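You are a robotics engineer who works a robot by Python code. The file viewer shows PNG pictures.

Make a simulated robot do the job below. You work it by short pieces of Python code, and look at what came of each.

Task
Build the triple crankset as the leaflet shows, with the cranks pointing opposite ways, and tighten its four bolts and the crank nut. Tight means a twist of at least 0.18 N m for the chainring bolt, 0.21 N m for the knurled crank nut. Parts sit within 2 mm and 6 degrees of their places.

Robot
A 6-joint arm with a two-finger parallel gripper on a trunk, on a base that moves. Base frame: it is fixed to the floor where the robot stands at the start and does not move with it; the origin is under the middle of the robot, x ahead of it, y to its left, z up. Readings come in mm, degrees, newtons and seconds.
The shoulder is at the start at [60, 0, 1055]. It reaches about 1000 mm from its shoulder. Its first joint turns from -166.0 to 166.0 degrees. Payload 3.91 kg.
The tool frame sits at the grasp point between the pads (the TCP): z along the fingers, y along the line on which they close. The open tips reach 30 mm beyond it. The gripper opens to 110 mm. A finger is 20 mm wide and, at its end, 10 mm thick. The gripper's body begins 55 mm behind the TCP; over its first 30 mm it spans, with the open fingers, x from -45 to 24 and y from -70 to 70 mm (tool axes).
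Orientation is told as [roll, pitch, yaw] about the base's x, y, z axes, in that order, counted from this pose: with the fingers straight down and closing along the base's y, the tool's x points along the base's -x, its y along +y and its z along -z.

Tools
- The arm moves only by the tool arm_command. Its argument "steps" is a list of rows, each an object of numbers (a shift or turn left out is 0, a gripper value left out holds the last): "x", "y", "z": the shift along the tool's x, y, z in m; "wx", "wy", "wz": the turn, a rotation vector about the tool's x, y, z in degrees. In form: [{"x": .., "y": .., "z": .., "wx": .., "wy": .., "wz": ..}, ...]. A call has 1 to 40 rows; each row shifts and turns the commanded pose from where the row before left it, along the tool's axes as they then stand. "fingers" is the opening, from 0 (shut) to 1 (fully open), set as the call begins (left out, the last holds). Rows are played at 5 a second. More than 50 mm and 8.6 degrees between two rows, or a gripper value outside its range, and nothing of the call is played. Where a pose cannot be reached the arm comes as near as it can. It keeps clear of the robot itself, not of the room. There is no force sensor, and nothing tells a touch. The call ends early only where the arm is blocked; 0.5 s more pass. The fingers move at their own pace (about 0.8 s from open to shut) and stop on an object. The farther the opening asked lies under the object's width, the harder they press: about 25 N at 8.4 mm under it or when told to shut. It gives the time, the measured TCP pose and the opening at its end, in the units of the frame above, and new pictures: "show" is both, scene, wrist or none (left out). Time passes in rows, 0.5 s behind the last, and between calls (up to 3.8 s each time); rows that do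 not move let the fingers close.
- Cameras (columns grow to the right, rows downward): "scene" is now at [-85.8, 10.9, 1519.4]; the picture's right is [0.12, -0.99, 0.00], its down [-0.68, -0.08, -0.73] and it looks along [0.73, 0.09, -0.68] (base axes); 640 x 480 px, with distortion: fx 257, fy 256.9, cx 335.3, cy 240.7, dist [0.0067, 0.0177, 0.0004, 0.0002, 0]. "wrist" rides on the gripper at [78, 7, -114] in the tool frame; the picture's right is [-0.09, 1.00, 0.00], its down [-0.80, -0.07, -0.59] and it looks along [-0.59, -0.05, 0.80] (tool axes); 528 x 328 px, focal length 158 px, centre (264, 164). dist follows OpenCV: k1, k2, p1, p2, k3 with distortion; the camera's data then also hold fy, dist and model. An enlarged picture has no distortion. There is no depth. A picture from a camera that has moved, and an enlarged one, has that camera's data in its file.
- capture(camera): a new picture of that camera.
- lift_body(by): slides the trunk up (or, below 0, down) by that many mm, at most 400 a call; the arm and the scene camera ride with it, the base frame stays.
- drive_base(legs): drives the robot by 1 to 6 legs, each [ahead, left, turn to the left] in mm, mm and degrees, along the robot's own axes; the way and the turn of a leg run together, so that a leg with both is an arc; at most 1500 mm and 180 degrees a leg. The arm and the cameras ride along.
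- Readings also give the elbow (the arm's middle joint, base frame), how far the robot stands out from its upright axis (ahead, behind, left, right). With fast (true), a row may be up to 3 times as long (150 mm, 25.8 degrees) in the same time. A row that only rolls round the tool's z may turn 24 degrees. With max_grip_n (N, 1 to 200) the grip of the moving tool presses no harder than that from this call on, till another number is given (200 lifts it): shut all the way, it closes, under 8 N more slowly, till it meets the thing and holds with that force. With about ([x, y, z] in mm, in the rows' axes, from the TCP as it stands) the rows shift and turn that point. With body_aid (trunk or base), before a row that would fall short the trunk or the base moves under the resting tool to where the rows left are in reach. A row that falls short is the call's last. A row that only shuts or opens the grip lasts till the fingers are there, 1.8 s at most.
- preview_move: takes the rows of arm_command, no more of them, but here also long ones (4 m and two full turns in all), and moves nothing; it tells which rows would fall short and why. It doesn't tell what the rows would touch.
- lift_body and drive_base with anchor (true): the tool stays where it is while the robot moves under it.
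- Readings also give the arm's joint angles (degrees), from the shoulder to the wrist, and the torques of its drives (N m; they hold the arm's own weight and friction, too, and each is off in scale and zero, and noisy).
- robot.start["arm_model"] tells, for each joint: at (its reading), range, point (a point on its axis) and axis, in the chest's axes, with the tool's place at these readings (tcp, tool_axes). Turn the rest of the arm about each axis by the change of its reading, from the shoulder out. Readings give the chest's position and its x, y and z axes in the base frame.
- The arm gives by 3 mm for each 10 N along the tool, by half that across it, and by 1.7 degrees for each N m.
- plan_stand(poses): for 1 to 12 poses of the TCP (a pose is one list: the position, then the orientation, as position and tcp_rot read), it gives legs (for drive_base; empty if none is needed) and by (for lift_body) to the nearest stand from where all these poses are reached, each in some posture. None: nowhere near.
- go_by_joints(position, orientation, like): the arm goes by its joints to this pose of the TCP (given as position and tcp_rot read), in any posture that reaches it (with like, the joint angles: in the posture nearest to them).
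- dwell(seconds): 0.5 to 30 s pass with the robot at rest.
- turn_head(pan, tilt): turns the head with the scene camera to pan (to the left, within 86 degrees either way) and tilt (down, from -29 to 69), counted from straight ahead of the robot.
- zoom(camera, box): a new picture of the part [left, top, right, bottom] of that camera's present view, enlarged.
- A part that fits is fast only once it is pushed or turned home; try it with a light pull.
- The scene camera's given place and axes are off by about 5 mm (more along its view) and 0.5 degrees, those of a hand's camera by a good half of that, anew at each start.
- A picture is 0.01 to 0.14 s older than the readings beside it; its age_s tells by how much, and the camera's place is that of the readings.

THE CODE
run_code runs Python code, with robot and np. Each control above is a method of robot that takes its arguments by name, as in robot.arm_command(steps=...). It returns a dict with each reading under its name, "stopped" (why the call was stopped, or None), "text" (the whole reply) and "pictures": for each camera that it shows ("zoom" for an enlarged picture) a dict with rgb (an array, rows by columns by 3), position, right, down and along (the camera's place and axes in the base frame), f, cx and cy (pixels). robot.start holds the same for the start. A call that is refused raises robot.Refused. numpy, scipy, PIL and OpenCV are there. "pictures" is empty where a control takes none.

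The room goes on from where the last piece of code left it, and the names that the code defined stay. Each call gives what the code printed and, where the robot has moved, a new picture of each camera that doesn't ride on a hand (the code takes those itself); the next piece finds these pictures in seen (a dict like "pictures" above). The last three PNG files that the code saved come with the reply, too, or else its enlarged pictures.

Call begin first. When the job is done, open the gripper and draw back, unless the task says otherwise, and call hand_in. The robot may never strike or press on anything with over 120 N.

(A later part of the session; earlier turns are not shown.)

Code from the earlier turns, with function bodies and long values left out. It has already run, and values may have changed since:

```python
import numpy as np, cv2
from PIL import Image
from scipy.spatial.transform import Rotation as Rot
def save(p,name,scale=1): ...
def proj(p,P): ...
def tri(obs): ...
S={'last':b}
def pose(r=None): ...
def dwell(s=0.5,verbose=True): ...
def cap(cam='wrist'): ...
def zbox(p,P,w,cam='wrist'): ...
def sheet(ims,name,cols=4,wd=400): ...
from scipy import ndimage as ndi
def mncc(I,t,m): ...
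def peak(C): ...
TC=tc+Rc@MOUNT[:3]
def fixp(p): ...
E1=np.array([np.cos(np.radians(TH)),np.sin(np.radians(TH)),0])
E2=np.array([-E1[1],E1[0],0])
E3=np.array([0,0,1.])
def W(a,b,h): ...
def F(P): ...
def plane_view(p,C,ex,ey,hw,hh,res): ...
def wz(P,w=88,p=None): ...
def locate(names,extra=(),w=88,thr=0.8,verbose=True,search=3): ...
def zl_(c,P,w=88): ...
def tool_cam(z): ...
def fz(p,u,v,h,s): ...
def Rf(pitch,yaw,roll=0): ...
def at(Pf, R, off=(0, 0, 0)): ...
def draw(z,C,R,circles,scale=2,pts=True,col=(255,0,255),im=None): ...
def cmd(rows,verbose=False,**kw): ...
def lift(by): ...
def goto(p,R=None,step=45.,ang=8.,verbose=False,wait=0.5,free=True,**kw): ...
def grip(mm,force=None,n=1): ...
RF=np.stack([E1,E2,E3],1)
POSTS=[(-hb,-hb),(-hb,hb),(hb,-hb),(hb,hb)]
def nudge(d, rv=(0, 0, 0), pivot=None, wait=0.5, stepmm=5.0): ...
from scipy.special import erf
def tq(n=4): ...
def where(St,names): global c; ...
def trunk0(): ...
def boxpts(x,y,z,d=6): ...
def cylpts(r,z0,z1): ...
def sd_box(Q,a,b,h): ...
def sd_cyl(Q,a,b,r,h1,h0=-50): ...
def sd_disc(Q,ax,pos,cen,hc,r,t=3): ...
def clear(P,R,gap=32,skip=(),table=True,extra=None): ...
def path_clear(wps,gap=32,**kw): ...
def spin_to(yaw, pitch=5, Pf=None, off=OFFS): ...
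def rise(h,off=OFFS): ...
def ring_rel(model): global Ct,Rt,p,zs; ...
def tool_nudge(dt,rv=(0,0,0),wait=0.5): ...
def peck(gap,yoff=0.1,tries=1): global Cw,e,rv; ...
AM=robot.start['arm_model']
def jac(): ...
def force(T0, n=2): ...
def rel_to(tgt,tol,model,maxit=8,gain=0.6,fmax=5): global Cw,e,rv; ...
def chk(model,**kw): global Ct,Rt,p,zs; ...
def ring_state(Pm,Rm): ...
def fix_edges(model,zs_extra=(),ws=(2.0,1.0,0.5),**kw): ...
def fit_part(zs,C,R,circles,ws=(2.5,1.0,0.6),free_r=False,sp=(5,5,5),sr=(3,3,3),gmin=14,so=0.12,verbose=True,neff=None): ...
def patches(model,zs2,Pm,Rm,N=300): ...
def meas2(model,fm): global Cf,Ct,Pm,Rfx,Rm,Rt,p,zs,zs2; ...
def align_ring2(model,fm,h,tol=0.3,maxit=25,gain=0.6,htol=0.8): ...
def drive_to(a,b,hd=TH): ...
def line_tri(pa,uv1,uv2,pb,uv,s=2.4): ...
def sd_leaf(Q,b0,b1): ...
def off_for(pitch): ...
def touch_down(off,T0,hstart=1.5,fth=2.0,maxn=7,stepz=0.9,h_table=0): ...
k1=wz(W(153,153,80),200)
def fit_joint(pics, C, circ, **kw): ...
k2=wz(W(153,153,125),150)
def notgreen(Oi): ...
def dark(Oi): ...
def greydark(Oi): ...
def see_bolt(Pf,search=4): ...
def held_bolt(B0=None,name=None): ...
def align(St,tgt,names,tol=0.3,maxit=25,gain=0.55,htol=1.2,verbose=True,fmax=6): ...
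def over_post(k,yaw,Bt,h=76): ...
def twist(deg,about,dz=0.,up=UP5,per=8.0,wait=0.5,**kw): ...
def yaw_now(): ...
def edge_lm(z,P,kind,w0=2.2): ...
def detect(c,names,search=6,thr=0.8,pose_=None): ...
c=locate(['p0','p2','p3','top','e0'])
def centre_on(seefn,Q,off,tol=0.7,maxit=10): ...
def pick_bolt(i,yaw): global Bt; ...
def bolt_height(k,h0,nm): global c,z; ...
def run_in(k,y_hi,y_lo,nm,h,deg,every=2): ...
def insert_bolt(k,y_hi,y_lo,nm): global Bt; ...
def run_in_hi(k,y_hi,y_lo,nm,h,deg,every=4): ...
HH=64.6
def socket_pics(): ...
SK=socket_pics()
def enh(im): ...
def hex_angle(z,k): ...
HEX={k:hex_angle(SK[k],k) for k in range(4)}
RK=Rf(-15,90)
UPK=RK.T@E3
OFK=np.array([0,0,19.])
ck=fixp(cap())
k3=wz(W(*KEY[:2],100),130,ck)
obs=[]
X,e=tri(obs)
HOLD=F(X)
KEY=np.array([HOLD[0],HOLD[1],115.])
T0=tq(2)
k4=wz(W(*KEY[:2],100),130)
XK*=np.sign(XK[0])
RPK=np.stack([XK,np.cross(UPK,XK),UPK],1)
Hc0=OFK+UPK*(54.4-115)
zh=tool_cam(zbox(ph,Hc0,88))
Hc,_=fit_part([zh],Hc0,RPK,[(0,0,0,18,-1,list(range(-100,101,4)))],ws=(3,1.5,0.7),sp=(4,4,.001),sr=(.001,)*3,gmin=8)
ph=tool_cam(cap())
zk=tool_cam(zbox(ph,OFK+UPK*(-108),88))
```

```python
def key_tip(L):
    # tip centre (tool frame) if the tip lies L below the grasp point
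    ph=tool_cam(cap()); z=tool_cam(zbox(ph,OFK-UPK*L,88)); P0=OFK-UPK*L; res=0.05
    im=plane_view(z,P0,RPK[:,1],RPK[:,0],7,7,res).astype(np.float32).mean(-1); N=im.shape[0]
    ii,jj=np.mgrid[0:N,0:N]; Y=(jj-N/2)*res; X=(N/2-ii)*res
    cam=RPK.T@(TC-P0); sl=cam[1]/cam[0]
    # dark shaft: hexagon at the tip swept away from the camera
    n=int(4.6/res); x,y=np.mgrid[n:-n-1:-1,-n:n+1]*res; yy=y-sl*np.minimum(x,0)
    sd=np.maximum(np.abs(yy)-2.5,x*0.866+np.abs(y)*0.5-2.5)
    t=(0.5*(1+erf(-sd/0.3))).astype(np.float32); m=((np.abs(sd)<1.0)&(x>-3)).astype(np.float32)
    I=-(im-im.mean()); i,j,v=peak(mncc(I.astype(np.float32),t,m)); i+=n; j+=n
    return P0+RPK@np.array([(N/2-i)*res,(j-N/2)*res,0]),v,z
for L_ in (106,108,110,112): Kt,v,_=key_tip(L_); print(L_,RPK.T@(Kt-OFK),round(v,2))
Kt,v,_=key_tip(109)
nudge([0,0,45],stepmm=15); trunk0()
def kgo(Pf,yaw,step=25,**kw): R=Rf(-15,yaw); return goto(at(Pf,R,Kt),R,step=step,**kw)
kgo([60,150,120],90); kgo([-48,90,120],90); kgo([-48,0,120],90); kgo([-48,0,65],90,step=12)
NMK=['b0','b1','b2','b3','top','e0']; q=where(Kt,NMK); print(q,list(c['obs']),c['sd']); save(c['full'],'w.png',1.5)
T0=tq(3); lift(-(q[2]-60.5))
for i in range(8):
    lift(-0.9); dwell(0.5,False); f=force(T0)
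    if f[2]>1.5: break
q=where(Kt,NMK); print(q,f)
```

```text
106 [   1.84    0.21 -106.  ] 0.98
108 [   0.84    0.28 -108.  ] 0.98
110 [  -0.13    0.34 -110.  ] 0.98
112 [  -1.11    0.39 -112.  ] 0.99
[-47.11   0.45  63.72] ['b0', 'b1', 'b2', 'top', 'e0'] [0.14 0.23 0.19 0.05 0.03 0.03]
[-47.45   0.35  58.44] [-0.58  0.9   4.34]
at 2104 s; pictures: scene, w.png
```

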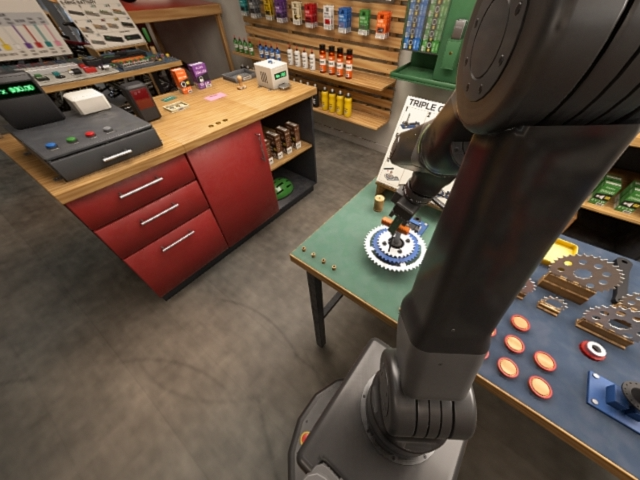

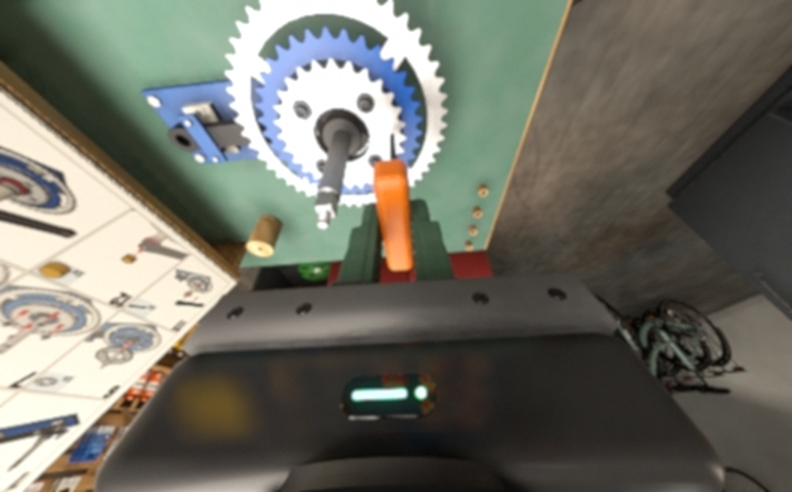

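```python
lift(6); Kt,v,_=key_tip(110.05); print(RPK.T@(Kt-OFK),v)
keypts=np.vstack([boxpts((-40,40),(-9,9),(-9,9),4)@RPK.T+OFK,cylpts(3,-108,-9)@RPK.T+OFK])
def key_to(k,yaw):
    global Kt
    tp=POSTS[k]; p0,Ra,_=S['cmd']; goto(p0+[0,0,80-F(p0+Ra@Kt)[2]],step=10); trunk0()
    # go round the spindle on an arc, handle above the spindle tip
    q=F(S['cmd'][0]+S['cmd'][1]@Kt); b0=np.degrees(np.arctan2(q[1],q[0])); b1=np.degrees(np.arctan2(tp[1],tp[0])); db=(b1-b0+180)%360-180; y0=yaw_now()
    n=int(max(1,np.ceil(abs(db)/30),np.ceil(abs(yaw-y0)/45)))
    for i in range(1,n+1):
        b=np.radians(b0+db*i/n); r=45 if i<n else 38; R=Rf(-15,y0+(yaw-y0)*i/n); Pq=at([r*np.cos(b),r*np.sin(b),85],R,Kt)
        d=path_clear([tuple(S['cmd'][:2]),(Pq,R)],gap=17,extra=keypts); assert d[0]>5,d
        goto(Pq,R,step=15,wait=0.5 if i==n else 0)
    kgo([*tp,68],yaw,step=8); Kt,v,_=key_tip(110.05)
def key_in(k):
    tp=POSTS[k]; q=where(Kt,NMK); nm=[n for n in NMK if n in c['obs'] and n!='b%d'%k]; print(q,nm)
    for attempt in range(4):
        if not align(Kt,[*tp,66.6],nm,tol=0.25,htol=1.0): continue
        T0=tq(3)
        for i in range(8):
            lift(-1.2); dwell(0.5,False); f=force(T0)
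            if f[2]>2: break
        q=where(Kt,nm); print('stop',q,f)
        if q[2]<62.8: return True
        for d in (5,-10,5):
            twist(d,Kt,up=UPK,per=2.5); q=where(Kt,nm); print('  wiggle',d,q,force(T0))
            if q[2]<63.6: break
        if q[2]<63.6:
            for i in range(4):
                f=force(T0)
                if f[2]>2: break
                lift(-1.0); dwell(0.5,False)
            q=where(Kt,nm); print('stop2',q,f); return True
        lift(3.5)
    return False
key_to(1,95.5); ok=key_in(1); print(ok)
z=zl_(c,W(*POSTS[1],62)); save(z,'z1.png',1.5)
```

```text
[   0.11    0.81 -110.05] 0.7811307311058044
[-27.26  25.29  65.96] ['b0', 'b2', 'b3', 'top', 'e0']
aligned [ 0.07 -0.1   0.25] 16 ['b0', 'b2', 'b3', 'top', 'e0']
stop [-27.34  26.99  64.85] [-0.81  1.08  4.75]
  wiggle 5 [-26.81  26.95  64.67] [-0.35 -0.41  5.15]
  wiggle -10 [-26.85  27.45  64.6 ] [-0.43  0.37  5.85]
  wiggle 5 [-26.65  26.99  64.6 ] [-0.96  0.6   6.89]
aligned [ 0.2  -0.09 -0.1 ] 8 ['b0', 'b2', 'b3', 'top', 'e0']
stop [-26.33  26.57  64.76] [-0.28 -0.48  4.24]
  wiggle 5 [-26.08  26.28  64.83] [ 0.27 -0.48  3.7 ]
  wiggle -10 [-26.42  26.99  64.55] [-1.04 -0.3   7.4 ]
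  wiggle 5 [-26.09  26.64  64.64] [-0.58 -0.46  6.05]
aligned [-0.04  0.24  0.14] 15 ['b0', 'b2', 'b3', 'top', 'e0']
stop [-27.2   27.05  64.73] [ 0.19 -0.07  3.71]
  wiggle 5 [-26.96  26.52  64.64] [0.37 0.36 3.94]
  wiggle -10 [-27.2   26.68  64.46] [-0.53  0.94  2.63]
  wiggle 5 [-26.64  26.7   64.59] [0.55 0.35 1.48]
aligned [-0.24  0.02  0.4 ] 1 ['b0', 'b2', 'b3', 'top', 'e0']
stop [-27.13  26.69  65.01] [-0.74  1.12  4.44]
  wiggle 5 [-27.07  26.4   64.72] [0.71 0.5  4.49]
  wiggle -10 [-28.03  26.13  64.01] [-2.08 -1.35  2.18]
  wiggle 5 [-27.95  25.95  64.05] [-0.96 -0.94  1.62]
False
at 2187 s; pictures: scene, z1.png
```

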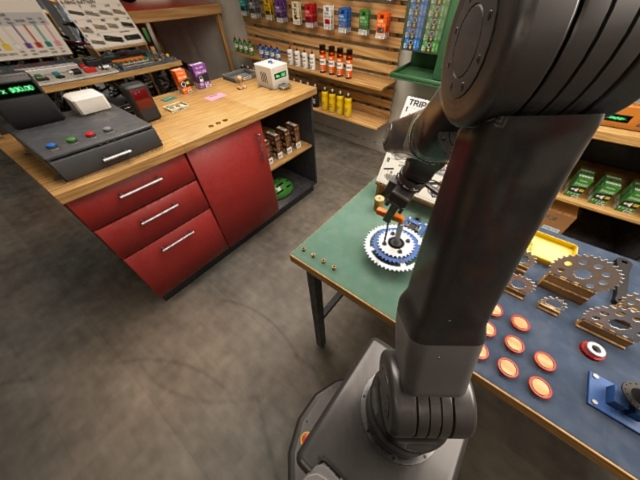

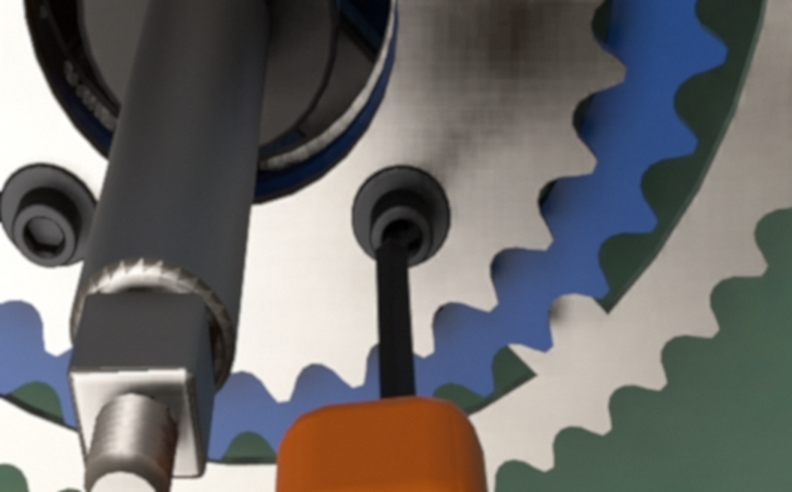

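```python
Kold=Kt.copy(); nudge([0,0,6]); nudge([-12,-16,0]); Kt,v,zk=key_tip(110.05); print(RPK.T@(Kold-OFK),RPK.T@(Kt-OFK),v)
im=draw(zk,Kt,RPK,[(0,0,0,2.89)],scale=3,pts=False); u,v_=proj(zk,Kt)[0]*3; Image.fromarray(im[int(v_)-150:int(v_)+150,int(u)-200:int(u)+200]).save('z1.png')
print('shift in fixture axes',RF.T@S['cmd'][1]@(Kt-Kold))
```

```text
[   1.84   -1.12 -110.05] [   0.2     0.76 -110.05] 0.9849438071250916
shift in fixture axes [ 1.71  1.81 -0.  ]
at 2190 s; pictures: scene, z1.png
```

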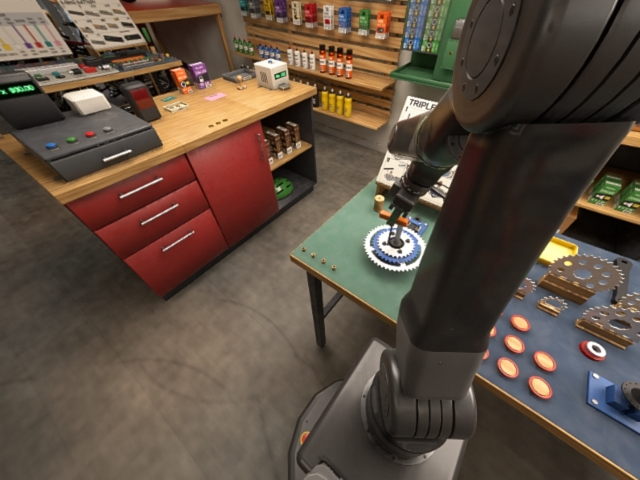

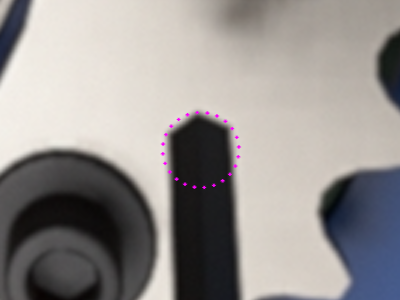

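```python
def key_to(k,yaw):
    global Kt
    tp=POSTS[k]; p0,Ra,_=S['cmd']; goto(p0+[0,0,80-F(p0+Ra@Kt)[2]],step=10); trunk0()
    q=F(S['cmd'][0]+S['cmd'][1]@Kt); b0=np.degrees(np.arctan2(q[1],q[0])); b1=np.degrees(np.arctan2(tp[1],tp[0])); db=(b1-b0+180)%360-180; y0=yaw_now()
    n=int(max(1,np.ceil(abs(db)/30),np.ceil(abs(yaw-y0)/45)))
    for i in range(1,n+1):
        b=np.radians(b0+db*i/n); r=45 if i<n else 38; R=Rf(-15,y0+(yaw-y0)*i/n); Pq=at([r*np.cos(b),r*np.sin(b),85],R,Kt)
        d=path_clear([tuple(S['cmd'][:2]),(Pq,R)],gap=17,extra=keypts); assert d[0]>5,d
        goto(Pq,R,step=15,wait=0.5 if i==n else 0)
    K2,v,_=key_tip(110.05); print('tip',RPK.T@(K2-OFK),round(v,2))
    if v>0.93: Kt=K2
    kgo([*tp,68],yaw,step=8)
kgo([*POSTS[1],68],95.5,step=8); ok=key_in(1); print(ok)
z=zl_(c,W(*POSTS[1],62)); save(z,'z1.png',1.2)
```

```text
[-25.69  25.94  66.72] ['b0', 'b2', 'b3', 'top', 'e0']
aligned [0.   0.23 0.92] 3 ['b0', 'b2', 'b3', 'top', 'e0']
stop [-26.64  27.4   60.98] [-0.57 -0.01  3.19]
True
at 2202 s; pictures: scene, z1.png
```

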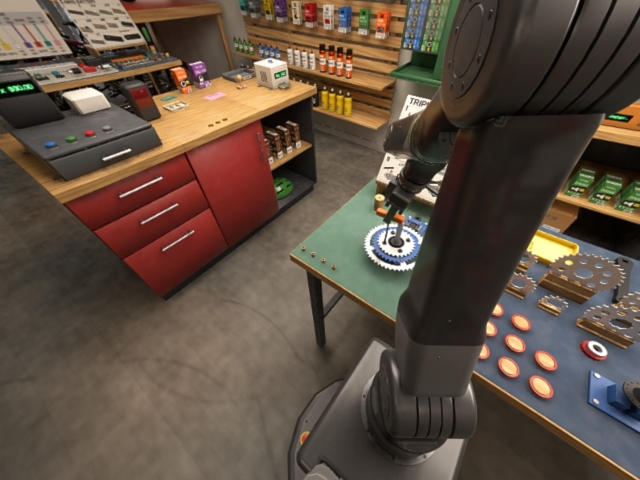

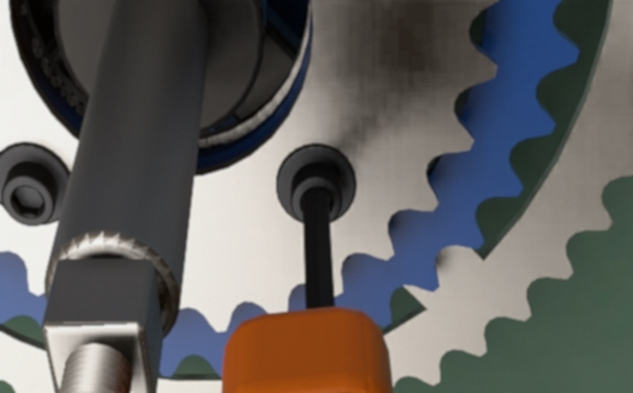

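```python
def wrench(T0,tip,up,n=4):
    dT=tq(n)-T0; l=S['last']; q=np.array(l['joint angles']); Rch=np.array(l['chest axes']).T; pch=np.array(l['chest position'])
    Rr=np.eye(3); t=np.zeros(3); rows=[]; P_,R_t=pose(); X=P_+R_t@tip; U=R_t@up
    for i in range(7):
        a=np.array(AM['axis'][i],float); o=np.array(AM['point'][i],float); aw=Rr@a; ow=Rr@o+t
        A_=Rch@aw; rows.append(np.r_[np.cross(A_,(X-pch-Rch@ow)/1000),A_@U])
        if np.linalg.norm(a)>0.5:
            dR=Rot.from_rotvec(aw/np.linalg.norm(aw)*np.radians(q[i]-AM['at'][i])).as_matrix(); Rr=dR@Rr; t=dR@(t-ow)+ow
    J=np.array(rows); idx=[0,1,3,4,5,6]; w=np.array([1/.3,1/.3,1/.2,1/.15,1/.15,1/.025])
    x=np.linalg.lstsq(J[idx]*w[:,None],-dT[idx]*w,rcond=None)[0]; return RF.T@x[:3],x[3],dT[6]
def tighten(k,target=0.36,maxdeg=50,stepd=2.0):
    T0=tq(8); y0=S['last']['tcp_rot']; Ra=pose()[1]; log=[]; tot=0
    while tot<maxdeg:
        twist(-stepd,Kt,up=UPK,wait=0); tot+=stepd; f,tau,t7=wrench(T0,Kt,UPK)
        act=np.degrees(Rot.from_matrix(pose()[1]@Ra.T).as_rotvec())[2]
        log.append('%g(%.1f): %.2f/%.2f g%.1f'%(tot,-act,tau,t7,S['last']['finger_gap']))
        if tau>target or S['last']['finger_gap']>19.5: break
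    print(' | '.join(log),'f',f); return tot,tau,T0
tot,tau,T0=tighten(1,target=0.3)
save(zbox(tool_cam(cap()),OFK-UPK*40,130),'z1.png',1.2)
```

```text
2(1.7): 0.02/0.02 g17.3 | 4(3.7): -0.03/-0.05 g17.3 | 6(5.8): -0.00/-0.02 g17.3 | 8(7.5): -0.00/-0.03 g17.3 | 10(9.5): 0.01/-0.02 g17.3 | 12(11.6): 0.04/0.02 g17.3 | 14(13.5): 0.06/0.06 g17.3 | 16(15.5): 0.07/0.08 g17.3 | 18(17.8): 0.09/0.09 g17.3 | 20(19.7): 0.08/0.09 g17.3 | 22(21.6): 0.08/0.08 g17.3 | 24(23.3): 0.09/0.09 g17.3 | 26(25.5): 0.14/0.14 g17.3 | 28(27.5): 0.09/0.12 g17.3 | 30(29.4): 0.12/0.12 g17.3 | 32(31.4): 0.14/0.15 g17.3 | 34(33.6): 0.16/0.17 g17.3 | 36(35.4): 0.17/0.15 g17.3 | 38(37.6): 0.10/0.07 g17.3 | 40(39.3): 0.18/0.18 g17.3 | 42(41.3): 0.16/0.12 g17.3 | 44(43.6): 0.16/0.16 g17.3 | 46(45.4): 0.20/0.18 g17.3 | 48(47.5): 0.17/0.17 g17.3 | 50(49.5): 0.15/0.16 g17.3 f [-0.26 -1.16  4.46]
at 2240 s; pictures: scene, z1.png
```

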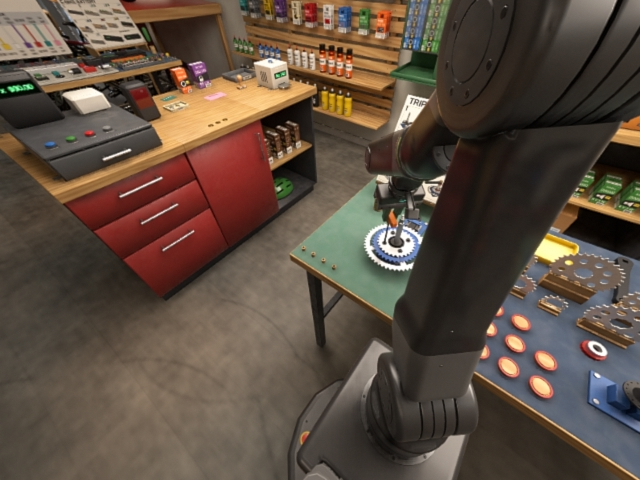

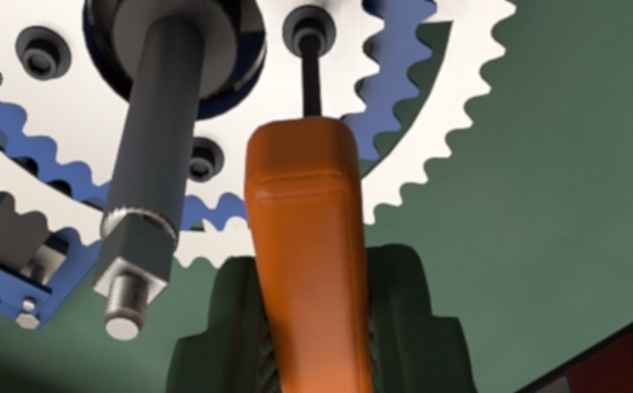

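```python
def tighten(k,T0=None,target=0.28,maxdeg=50,stepd=4.0,n=6):
    if T0 is None: T0=tq(10)
    log=[]; tot=0; taus=[]
    while tot+stepd<=maxdeg:
        twist(-stepd,Kt,up=UPK,wait=0); tot+=stepd; f,tau,t7=wrench(T0,Kt,UPK,n); taus.append(tau)
        log.append('%g:%.2f'%(tot,tau))
        if (len(taus)>2 and np.mean(taus[-3:])>target-0.01) or tau>target+0.1 or S['last']['finger_gap']>19.5: break
    print(' '.join(log),'f',f,'gap',S['last']['finger_gap']); return tot,np.mean(taus[-3:]),T0
tot,tau,_=tighten(1,T0,maxdeg=56); print(tot,tau,yaw_now())
save(zbox(tool_cam(cap()),OFK-UPK*40,130),'z1.png',1.2)
```

```text
4:0.17 8:0.13 12:0.18 16:0.18 20:0.17 24:0.15 28:0.19 32:0.20 36:0.22 40:0.23 44:0.16 48:0.20 52:0.25 56:0.23 f [ 0.93 -0.21  1.29] gap 17.3
56.0 0.2289759555224159 -10.531179104846478
at 2270 s; pictures: scene, z1.png
```

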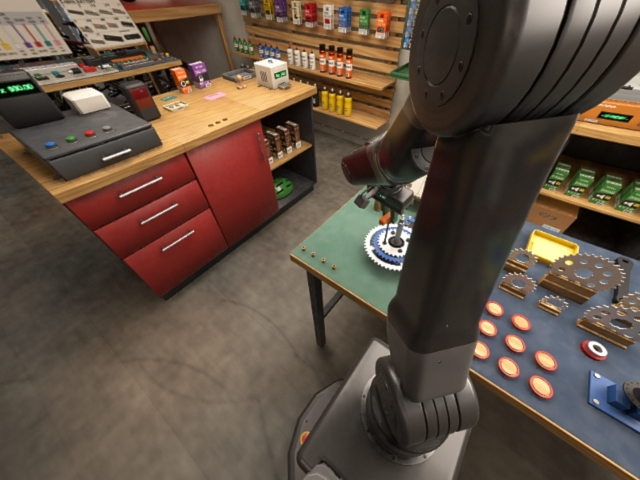

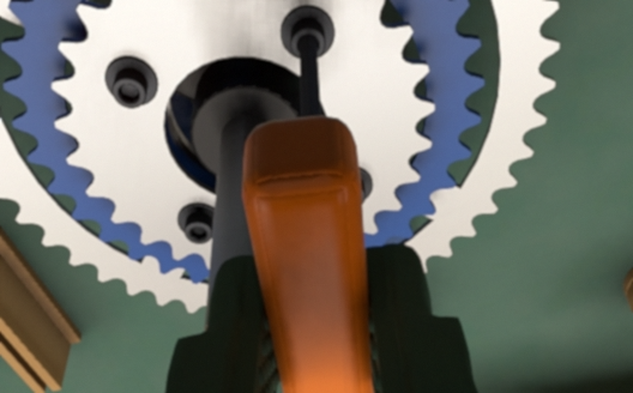

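```python
def key_out(back=7):
    twist(back,Kt,up=UPK,per=3.5); T1=tq(2); lift(4); dwell(0.5,False); f=force(T1); lift(6); return f
def look_socket(k,name=None):
    global c
    tp=POSTS[k]; p0,Ra,_=S['cmd']; goto(p0+[0,0,88-F(p0+Ra@Kt)[2]],step=10)
    c=locate(NMK,verbose=False); z=zl_(c,W(*tp,HH)); return z
f=key_out(); print(f); z=look_socket(1); print(hex_angle(z,1),'expected',(35.5-106+12)%60)
Image.fromarray(enh(plane_view(z,W(*POSTS[1],HH),-E2,E1,9,9,0.04))).save('s.png')
```

```text
[-0.61  0.06 -4.12]
(np.float32(-4.136516), np.float64(6.0), 2.95, np.float64(-1.1102230246251565e-16), np.float64(-1.1102230246251565e-16)) expected 1.5
at 2275 s; pictures: scene, s.png
```

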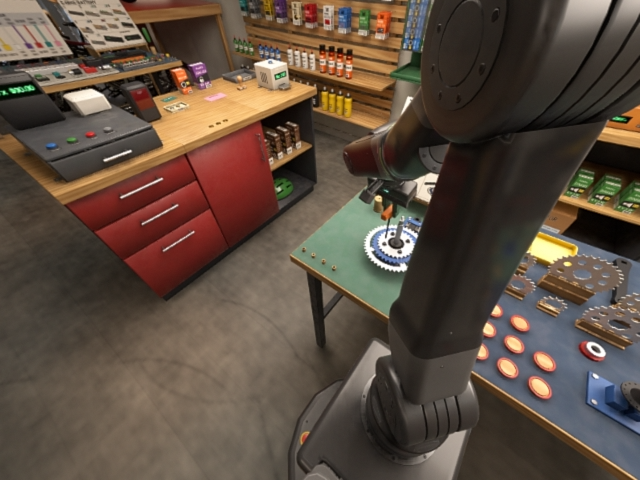

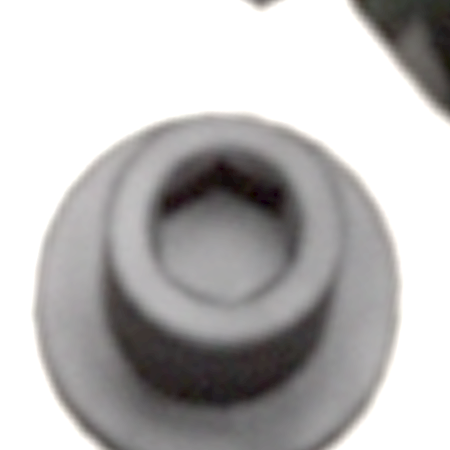

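```python
HEX={0:52.5,1:5.0,2:44.,3:53.}
key_to(1,65); ok=key_in(1)
if ok:
    T0=tq(10); rec=[]
    for i in range(19):
        twist(-4,Kt,up=UPK,wait=0); r=[S['last']['joint torques'][6]]+[cmd([{'x':0.0}])['joint torques'][6] for j in range(3)]
        f,tau,t7=wrench(T0,Kt,UPK,5); rec.append((4*i+4,tau,r[0]-T0[6],t7))
        if len(rec)>3 and np.mean([q[1] for q in rec[-3:]])>0.30: break
    print(' '.join('%d:%.2f(%.2f,%.2f)'%q for q in rec),f,S['last']['finger_gap'],yaw_now())
save(zbox(tool_cam(cap()),OFK-UPK*40,130),'z1.png',1.0)
```

```text
tip [   0.36    0.98 -110.05] 0.98
[-26.71  25.83  68.76] ['b0', 'b2', 'top', 'e0']
aligned [-0.02 -0.02  0.15] 4 ['b0', 'b2', 'top', 'e0']
stop [-26.73  27.06  61.24] [0.79 0.47 2.15]
4:0.00(-0.08,-0.02) 8:0.01(-0.00,-0.01) 12:0.13(0.11,0.10) 16:0.17(0.35,0.15) 20:0.15(0.31,0.14) 24:0.17(0.36,0.19) 28:0.17(0.37,0.20) 32:0.16(0.27,0.14) 36:0.21(0.16,0.20) 40:0.19(0.36,0.18) 44:0.22(0.40,0.22) 48:0.32(0.51,0.33) 52:0.25(0.49,0.31) 56:0.26(0.38,0.32) 60:-0.02(0.46,0.03) 64:-0.25(0.19,-0.19) 68:-0.35(-0.09,-0.28) 72:-0.20(-0.09,-0.13) 76:-0.03(0.09,-0.00) [ 0.63 -0.89  0.87] 17.3 -11.01559723194599
at 2347 s; pictures: scene, z1.png
```

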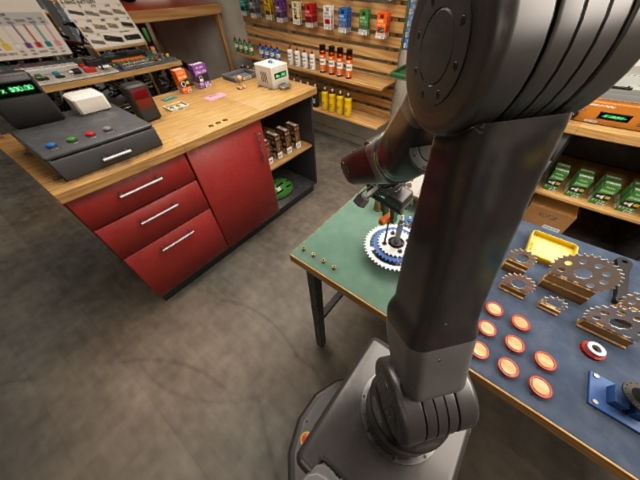

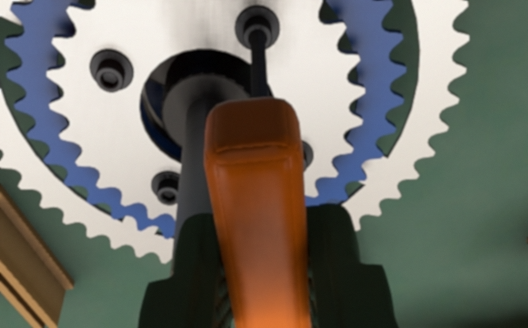

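```python
f=key_out(back=0.1); print(f); z=look_socket(1); print(hex_angle(z,1))
Image.fromarray(enh(plane_view(z,W(*POSTS[1],HH),-E2,E1,9,9,0.04))).save('s.png')
```

```text
[-0.47  0.77 -7.75]
(np.float32(-4.323862), np.float64(39.0), 2.95, np.float64(-1.1102230246251565e-16), np.float64(-1.1102230246251565e-16))
at 2351 s; pictures: scene, s.png
```

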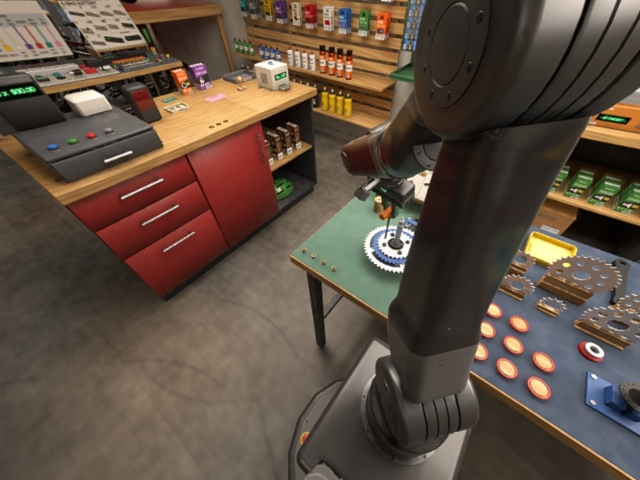

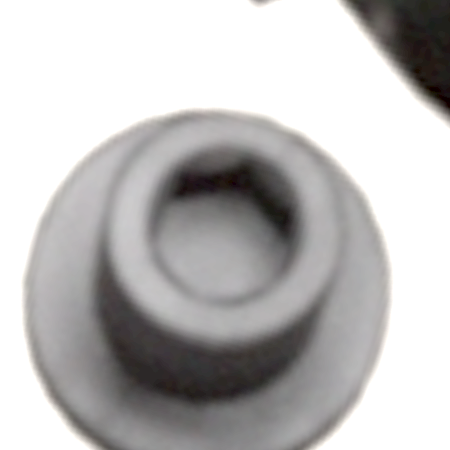

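```python
def torque_to(target=0.26,maxdeg=100,coarse=4.,fine=2.,n=8):
    T0=tq(12); rec=[]; tot=0
    while tot<maxdeg:
        s=fine if (rec and rec[-1][1]>0.20) else coarse
        twist(-s,Kt,up=UPK,wait=0); tot+=s; tq(3); f,tau,t7=wrench(T0,Kt,UPK,n); rec.append((tot,tau))
        if f[2]<0.5: nudge([0,0,-0.4],wait=0)
        if tau>target+0.03 or (len(rec)>1 and np.mean([q[1] for q in rec[-2:]])>target): break
        if len(rec)>4 and tau<0.05 and max(q[1] for q in rec)>0.18: print('DROP'); break
    print(' '.join('%d:%.2f'%q for q in rec),'f',f,'yaw %.1f'%yaw_now()); return tot,rec
key_to(1,39); ok=key_in(1)
if ok: tot,rec=torque_to(maxdeg=23,coarse=3)
f=key_out(back=min(tot,12)); z=look_socket(1); print(hex_angle(z,1))
Image.fromarray(enh(plane_view(z,W(*POSTS[1],HH),-E2,E1,9,9,0.06))).save('s.png')
```

```text
tip [  -0.01    0.67 -110.05] 0.98
[-28.67  27.18  67.45] ['b0', 'b2', 'b3', 'top', 'e0']
aligned [-0.08  0.03  0.4 ] 14 ['b0', 'b2', 'b3', 'top', 'e0']
stop [-26.52  26.98  61.15] [0.64 0.28 3.82]
3:-0.00 6:0.02 9:0.01 12:0.13 15:0.20 17:0.17 20:0.23 22:0.30 f [ 0.14 -1.81  2.16] yaw 17.0
(np.float32(-5.2297926), np.float64(41.0), 2.95, np.float64(-0.10000000000000009), np.float64(-1.1102230246251565e-16))
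at 2415 s; pictures: scene, s.png
```

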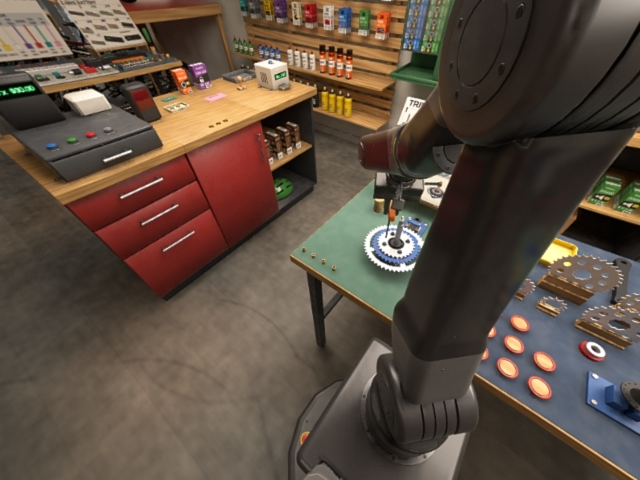

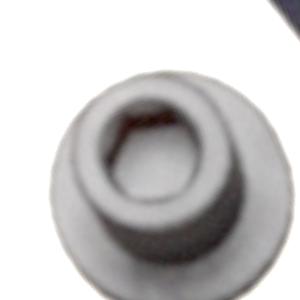

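```python
BETA={0:-135,1:135,2:-45,3:45}
def pick_yaw(k,hexa,need=40):
    best=None
    for y in np.arange(hexa-180,200,60):
        if not -100<y<185: continue
        psi=(y-BETA[k])%180
        if not 36<psi<146: continue
        room=min(psi-33,y+118)
        sc=min(room,need)-abs(y-20)*0.02
        if best is None or sc>best[0]: best=(sc,y,room)
    return best[1],best[2]
def do_bolt(k,need=130):
    for stroke in range(3):
        y,room=pick_yaw(k,HEX[k],need); print('bolt',k,'yaw',y,'room',room)
        key_to(k,y)
        if not key_in(k): raise RuntimeError('key not in')
        tot,rec=torque_to(maxdeg=room-3)
        f=key_out(back=min(tot,12)); z=look_socket(k); ha=hex_angle(z,k); exp=(y-tot+18)%60
        print('hex',np.round(ha,1),'expected about',round(exp)); HEX[k]=ha[1] if abs((ha[1]-exp+30)%60-30)<10 else exp; SK[k]=z
        if rec[-1][1]>0.26 and np.mean([q[1] for q in rec[-2:]])>0.245: return True
        need=60
    return False
print(do_bolt(2))
Image.fromarray(enh(plane_view(SK[2],W(*POSTS[2],HH),-E2,E1,9,9,0.06))).save('s.png')
```

```text
bolt 2 yaw 44.0 room 56.0
tip [  -0.09    0.83 -110.05] 0.99
[ 26.69 -27.05  68.45] ['b0', 'b1', 'top', 'e0']
aligned [0.   0.2  0.69] 7 ['b0', 'b1', 'top', 'e0']
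stop [ 26.95 -26.53  61.35] [ 0.81 -0.02  3.4 ]
4:0.02 8:0.03 12:0.04 16:0.05 20:0.03 24:0.07 28:0.07 32:0.06 36:0.08 40:0.07 44:0.08 48:0.09 52:0.08 56:0.09 f [ 0.31 -0.17 -0.68] yaw -12.0
hex [-4.8 57.   3.  -0.  -0. ] expected about 6
bolt 2 yaw 57.0 room 69.0
tip [  -0.26    1.22 -110.05] 0.98
[ 27.33 -27.39  69.3 ] ['b0', 'b1', 'b3', 'top', 'e0']
aligned [ 0.17 -0.11  0.28] 6 ['b0', 'b1', 'b3', 'top', 'e0']
stop [ 27.09 -26.52  61.13] [0.86 0.18 3.85]
4:0.02 8:0.02 12:0.11 16:0.11 20:0.10 24:0.12 28:0.17 32:0.08 36:0.06 40:0.09 44:0.10 48:0.10 52:0.11 56:0.09 60:0.09 64:0.12 68:0.15 f [-0.45 -1.86 -2.04] yaw -11.0
hex [-5.3 14.   2.8 -0.1 -0. ] expected about 7
bolt 2 yaw 74.0 room 86.0
tip [  -0.83    0.97 -110.05] 0.99
[ 28.02 -27.69  67.78] ['b0', 'b1', 'b3', 'top', 'e0']
aligned [ 0.17  0.02 -0.3 ] 7 ['b0', 'b1', 'b3', 'top', 'e0']
stop [ 26.99 -26.33  63.46] [0.29 0.53 2.29]
  wiggle 5 [ 26.89 -26.17  63.33] [1.58 1.28 2.49]
stop2 [ 26.88 -26.19  63.35] [1.56 1.25 2.42]
4:-0.01 8:-0.01 12:0.00 16:-0.01 20:0.03 24:0.11 28:0.15 32:0.14 36:0.19 40:0.17 44:0.18 48:0.20 52:0.18 56:0.24 58:0.23 60:0.26 62:0.23 64:0.20 66:0.21 68:0.18 72:0.17 76:0.21 78:0.26 80:0.21 82:0.18 86:0.21 f [-0.77 -0.82  1.19] yaw -7.0
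hex [-5.  16.   2.8 -0.1 -0. ] expected about 6
False
at 2696 s; pictures: scene, s.png
```

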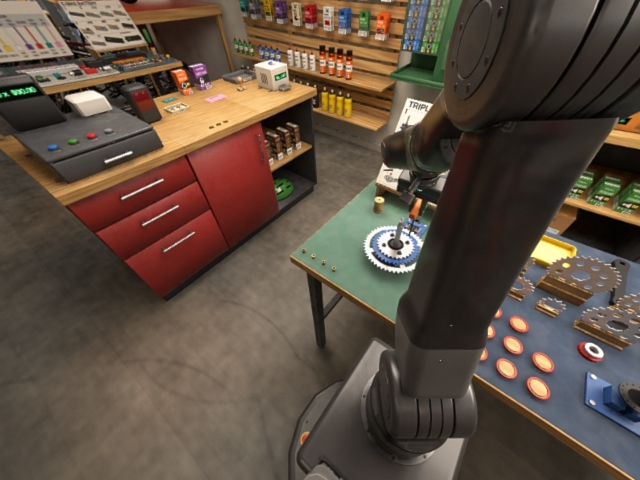

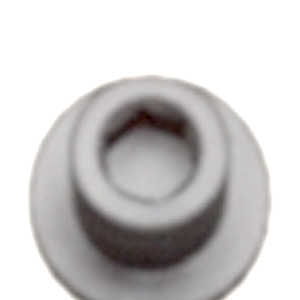

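```python
def do_bolt(k,need=130,strokes=5):
    for stroke in range(strokes):
        y,room=pick_yaw(k,HEX[k],need); print('bolt',k,'yaw',y,'room',room)
        key_to(k,y)
        if not key_in(k): raise RuntimeError('key not in')
        tot,rec=torque_to(maxdeg=room-3,target=0.27)
        tl=np.mean([q[1] for q in rec[-2:]]); HEX[k]=(y-tot+5+57*max(tl,0.08))%60
        f=key_out(back=min(tot,12)); SK[k]=look_socket(k); print('hex now',round(HEX[k]))
        if tl>0.255 and tot<room-3: return True
        need=70
    return False
HEX[2]=5.5
print(do_bolt(2,70))
Image.fromarray(enh(plane_view(SK[2],W(*POSTS[2],HH),-E2,E1,9,9,0.06))).save('s.png')
```

```text
bolt 2 yaw 65.5 room 77.5
tip [  -1.33    1.15 -110.05] 0.99
[ 27.2  -26.21  68.03] ['b0', 'b1', 'b3', 'top', 'e0']
NOT aligned [0.65 0.33 0.51] [0.76, 0.82, 0.8, 0.75, 0.3, 0.73, 0.37, 0.37, 0.53, 0.52, 0.64, 0.62, 0.87, 0.85, 0.61, 0.59, 0.91, 0.43, 0.39, 1.12, 0.41, 0.37, 0.38, 0.39, 0.73]
aligned [-0.06  0.1  -0.01] 2 ['b0', 'b1', 'b3', 'top', 'e0']
stop [ 27.03 -26.31  60.89] [0.98 0.24 3.89]
4:0.01 8:0.20 12:0.21 14:0.25 16:0.27 18:0.22 20:0.28 22:0.24 24:0.28 26:0.29 f [ 0.06 -0.67  5.35] yaw 39.6
hex now 1
True
at 2779 s; pictures: scene, s.png
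```

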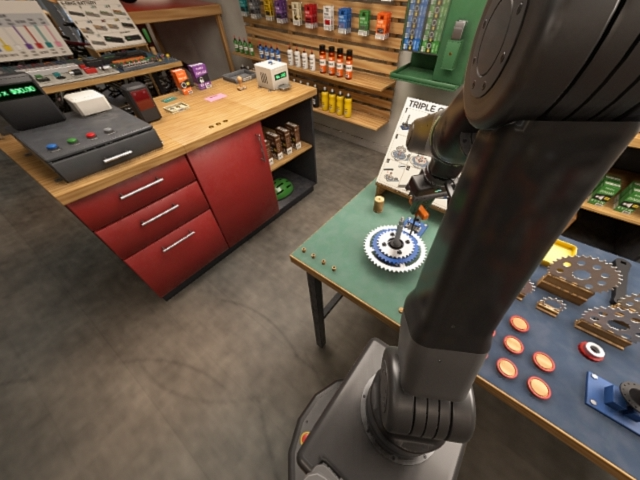

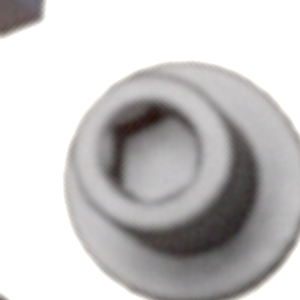

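```python
print(do_bolt(3,130))
Image.fromarray(enh(plane_view(SK[3],W(*POSTS[3],HH),-E2,E1,9,9,0.06))).save('s.png')
```

```text
bolt 3 yaw -7.0 room 95.0
tip [  -2.21    1.62 -110.05] 0.98
[27.43 26.97 67.92] ['b0', 'b1', 'top']
aligned [-0.06 -0.27 -0.1 ] 17 ['b0', 'b1', 'top']
stop [27.42 26.63 60.99] [ 1.55 -0.8   2.05]
4:0.01 8:-0.01 12:0.01 16:0.03 20:0.01 24:0.01 28:0.01 32:0.02 36:0.03 40:0.02 44:0.02 48:0.01 52:0.01 56:0.02 60:0.05 64:0.02 68:0.06 72:0.03 76:0.06 80:0.07 84:0.09 88:0.08 92:0.08 f [1.14 0.1  2.98] yaw -99.0
hex now 31
bolt 3 yaw -29.374901198301473 room 72.62509880169853
tip [  -2.4     1.4  -110.05] 0.68
[25.63 26.03 67.85] ['b0', 'b1', 'top']
aligned [ 0.1   0.22 -0.05] 8 ['b0', 'b1', 'top']
stop [26.32 26.84 60.63] [-0.1  -0.02  4.34]
4:0.02 8:0.01 12:0.07 16:0.11 20:0.08 24:0.11 28:0.12 32:0.16 36:0.13 40:0.12 44:0.20 48:0.15 52:0.18 56:0.18 60:0.20 64:0.18 68:0.24 70:0.24 f [ 0.9  -0.77  2.36] yaw -99.3
hex now 39
bolt 3 yaw -20.646273300453686 room 81.35372669954631
tip [  -2.4     1.47 -110.05] 0.7
[25.74 27.14 68.1 ] ['b0', 'b1', 'top']
aligned [ 0.08 -0.25 -0.39] 13 ['b0', 'b1', 'top']
stop [26.38 26.9  60.85] [-1.02 -1.16  4.32]
4:0.02 8:0.03 12:0.06 16:0.20 20:0.19 24:0.17 28:0.17 32:0.24 34:0.16 38:0.19 42:0.26 44:0.28 46:0.27 f [ 1.54 -1.21 -0.66] yaw -66.6
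hex now 14
True
at 3070 s; pictures: scene, s.png
```

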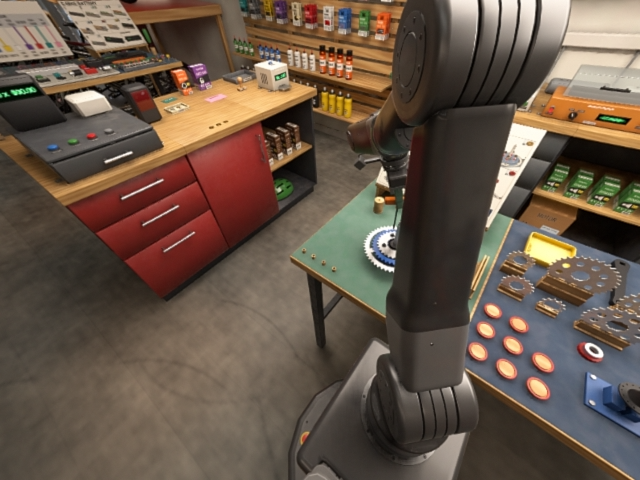

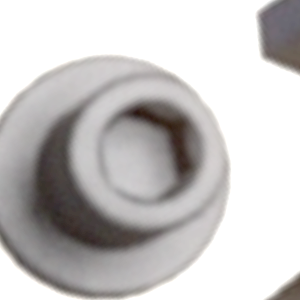

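```python
print(do_bolt(0,130))
Image.fromarray(enh(plane_view(SK[0],W(*POSTS[0],HH),-E2,E1,9,9,0.06))).save('s.png')
```

```text
bolt 0 yaw -7.5 room 94.5
tip [  -2.4     1.93 -110.05] 0.88
[-26.19 -25.88  69.24] ['b1', 'b3']
aligned [-0.02 -0.02  0.75] 13 ['b1', 'b3']
stop [-27.02 -26.82  61.15] [ 0.61 -0.52  4.43]
4:-0.00 8:0.02 12:-0.02 16:-0.01 20:0.01 24:0.01 28:0.02 32:0.02 36:0.03 40:0.04 44:0.04 48:0.05 52:0.06 56:0.04 60:0.05 64:0.07 68:0.08 72:0.09 76:0.08 80:0.11 84:0.08 88:0.09 92:0.14 f [ 0.05 -0.56  1.05] yaw -99.5
hex now 32
bolt 0 yaw -27.779831793691386 room 74.22016820630861
tip [  -2.4     1.64 -110.05] 0.73
[-26.82 -27.29  69.08] ['b1', 'b2', 'b3', 'top', 'e0']
aligned [-0.16 -0.15 -0.18] 4 ['b1', 'b2', 'b3', 'top', 'e0']
stop [-27.15 -26.7   60.54] [ 0.59 -0.49  4.64]
4:0.02 8:0.02 12:0.06 16:0.07 20:0.12 24:0.15 28:0.13 32:0.17 36:0.16 40:0.16 44:0.16 48:0.20 50:0.24 52:0.22 54:0.25 56:0.23 58:0.25 60:0.24 62:0.23 64:0.23 66:0.26 68:0.28 f [ 0.66 -0.42  2.6 ] yaw -95.8
hex now 45
True
at 3291 s; pictures: scene, s.png
```

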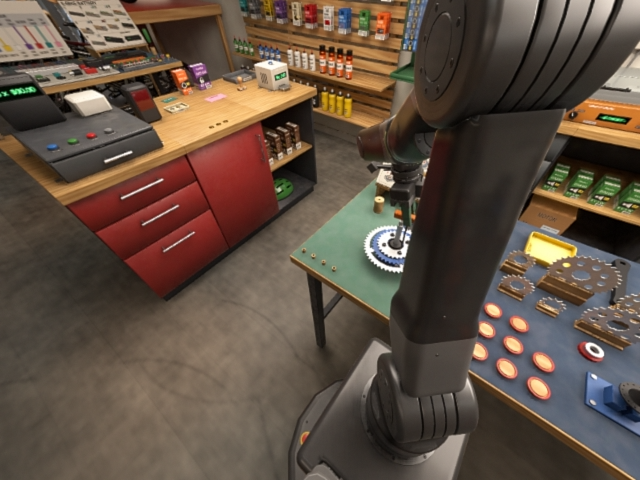

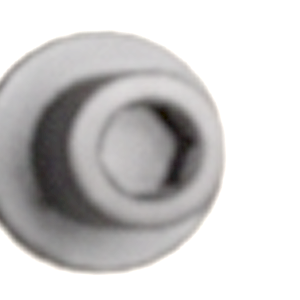

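```python
UPK0=RK.T@E3; H0=OFK+RPK@np.array([0.2,0.4,0])
def key_tip(L=110.05):
    P0=Kt.copy(); ph=tool_cam(cap()); z=tool_cam(zbox(ph,P0,88)); res=0.05
    im=plane_view(z,P0,RPK[:,1],RPK[:,0],7.5,7.5,res).astype(np.float32).mean(-1); N=im.shape[0]
    cam=RPK.T@(TC-P0); sl=cam[1]/cam[0]
    n=int(4.6/res); x,y=np.mgrid[n:-n-1:-1,-n:n+1]*res; yy=y-sl*np.minimum(x,0)
    sd=np.maximum(np.abs(yy)-2.5,x*0.866+np.abs(y)*0.5-2.5)
    t=(0.5*(1+erf(-sd/0.3))).astype(np.float32); m=((np.abs(sd)<1.0)&(x>-3)).astype(np.float32)
    i,j,v=peak(mncc((-(im-im.mean())).astype(np.float32),t,m)); i+=n; j+=n
    return P0+RPK@np.array([(N/2-i)*res,(j-N/2)*res,0]),v,z
def Rkey(yaw):
    ax=np.cross(UPK,UPK0); return Rf(-15,yaw)@Rot.from_rotvec(ax).as_matrix()
def set_key(K):
    global Kt,UPK
    Kt=K; UPK=(H0-K)/np.linalg.norm(H0-K)
def kgo(Pf,yaw,step=25,**kw): R=Rkey(yaw); return goto(at(Pf,R,Kt),R,step=step,**kw)
def key_to(k,yaw):
    tp=POSTS[k]; p0,Ra,_=S['cmd']; goto(p0+[0,0,85-F(p0+Ra@Kt)[2]],step=10); trunk0()
    q=F(S['cmd'][0]+S['cmd'][1]@Kt); b0=np.degrees(np.arctan2(q[1],q[0])); b1=np.degrees(np.arctan2(tp[1],tp[0])); db=(b1-b0+180)%360-180; y0=yaw_now()
    n=int(max(1,np.ceil(abs(db)/30),np.ceil(abs(yaw-y0)/45)))
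    for i in range(1,n+1):
        b=np.radians(b0+db*i/n); r=45 if i<n else 38; R=Rkey(y0+(yaw-y0)*i/n); Pq=at([r*np.cos(b),r*np.sin(b),85],R,Kt)
        d=path_clear([tuple(S['cmd'][:2]),(Pq,R)],gap=17,extra=keypts); assert d[0]>5,d
        goto(Pq,R,step=15,wait=0.5 if i==n else 0)
    for dd in ([0,0,0],[0,0,8],[8*np.cos(np.radians(b1)),8*np.sin(np.radians(b1)),0]):
        if any(dd): nudge(dd)
        K2,v,_=key_tip()
        if v>0.93: set_key(K2); break
    print('tip',RPK.T@(K2-OFK),round(v,2))
    kgo([*tp,78],yaw,step=8,wait=0); kgo([*tp,68],yaw,step=8)
HEX[1]=39.; HEX[2]=1.
for k in (1,2):
    print(do_bolt(k,70))
sheet([enh(plane_view(SK[k],W(*POSTS[k],HH),-E2,E1,9,9,0.06)) for k in (1,2)],'s.png',2,300)
```

```text
bolt 1 yaw 99.0 room 111.0
tip [  -2.72    1.42 -110.05] 0.86
[-27.46  25.87  69.16] ['b0', 'b2', 'b3', 'top', 'e0']
aligned [ 0.07 -0.19  0.76] 2 ['b0', 'b2', 'b3', 'top', 'e0']
stop [-26.77  26.98  60.44] [0.23 1.44 4.  ]
4:0.03 8:0.02 12:0.11 16:0.24 18:0.28 20:0.31 f [ 0.58 -0.83  1.96] yaw 79.0
hex now 41
True
bolt 2 yaw 61.0 room 73.0
tip [  -3.6     1.5  -110.05] 0.98
[ 26.86 -26.82  68.42] ['b0', 'b1', 'b3', 'top', 'e0']
aligned [ 0.04 -0.03  0.35] 12 ['b0', 'b1', 'b3', 'top', 'e0']
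stop [ 27.25 -26.33  60.27] [0.3  1.9  3.85]
4:0.01 8:0.02 12:0.03 16:0.11 20:0.20 24:0.26 26:0.28 28:0.29 f [ 1.31 -0.85  1.34] yaw 33.0
hex now 54
True
at 3412 s; pictures: scene, s.png
```

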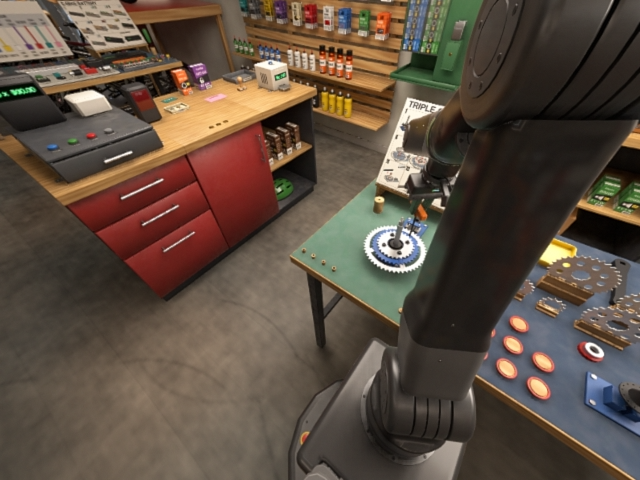

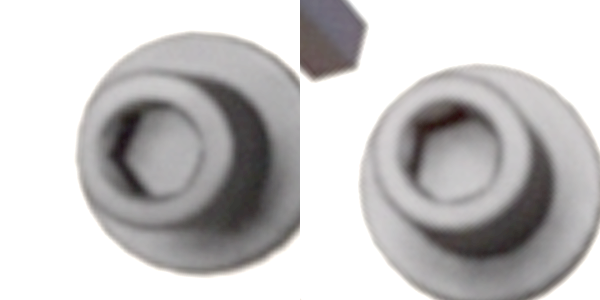

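```python
import inspect
trunk0()
ok=do_bolt(3,70,strokes=1); print(ok)
save(SK[3],'a.png')
```

```text
bolt 3 yaw -45.94493027390408 room 56.05506972609592
tip [  -4.21    1.2  -110.05] 0.99
[25.6  27.   67.52] ['b0', 'b1', 'b2', 'top', 'e0']
aligned [ 0.21 -0.07  0.6 ] 4 ['b0', 'b1', 'b2', 'top', 'e0']
stop [27.35 26.38 60.18] [ 0.73 -1.93  4.14]
4:0.03 8:0.02 12:0.03 16:0.14 20:0.27 22:0.29 f [ 0.2  -0.15  1.8 ] yaw -67.9
hex now 13
True
at 3464 s; pictures: scene, a.png
```

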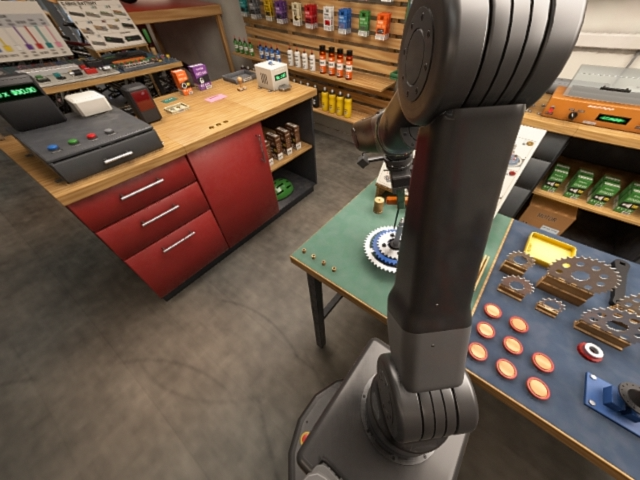

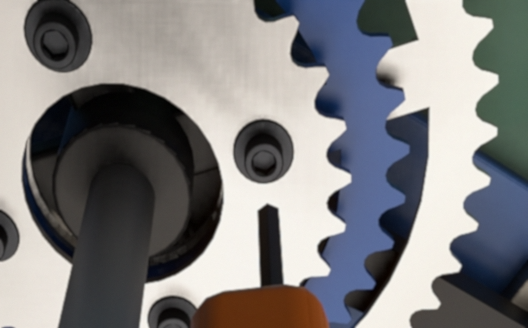

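```python
trunk0()
ok=do_bolt(0,70,strokes=1); print(ok)
save(SK[0],'a.png')
```

```text
bolt 0 yaw -15.200303394762386 room 86.79969660523761
tip [  -4.96    1.47 -110.05] 0.99
[-26.   -26.76  68.75] ['b1', 'b2', 'b3', 'top', 'e0']
aligned [0.06 0.18 0.87] 3 ['b1', 'b2', 'b3', 'top', 'e0']
stop [-26.01 -27.18  61.95] [ 1.54 -0.36  2.53]
4:0.01 8:0.01 12:0.01 16:0.04 20:0.19 24:0.26 26:0.24 28:0.26 30:0.25 32:0.30 f [ 1.47 -1.12  1.18] yaw -47.2
hex now 34
True
at 3527 s; pictures: scene, a.png
```

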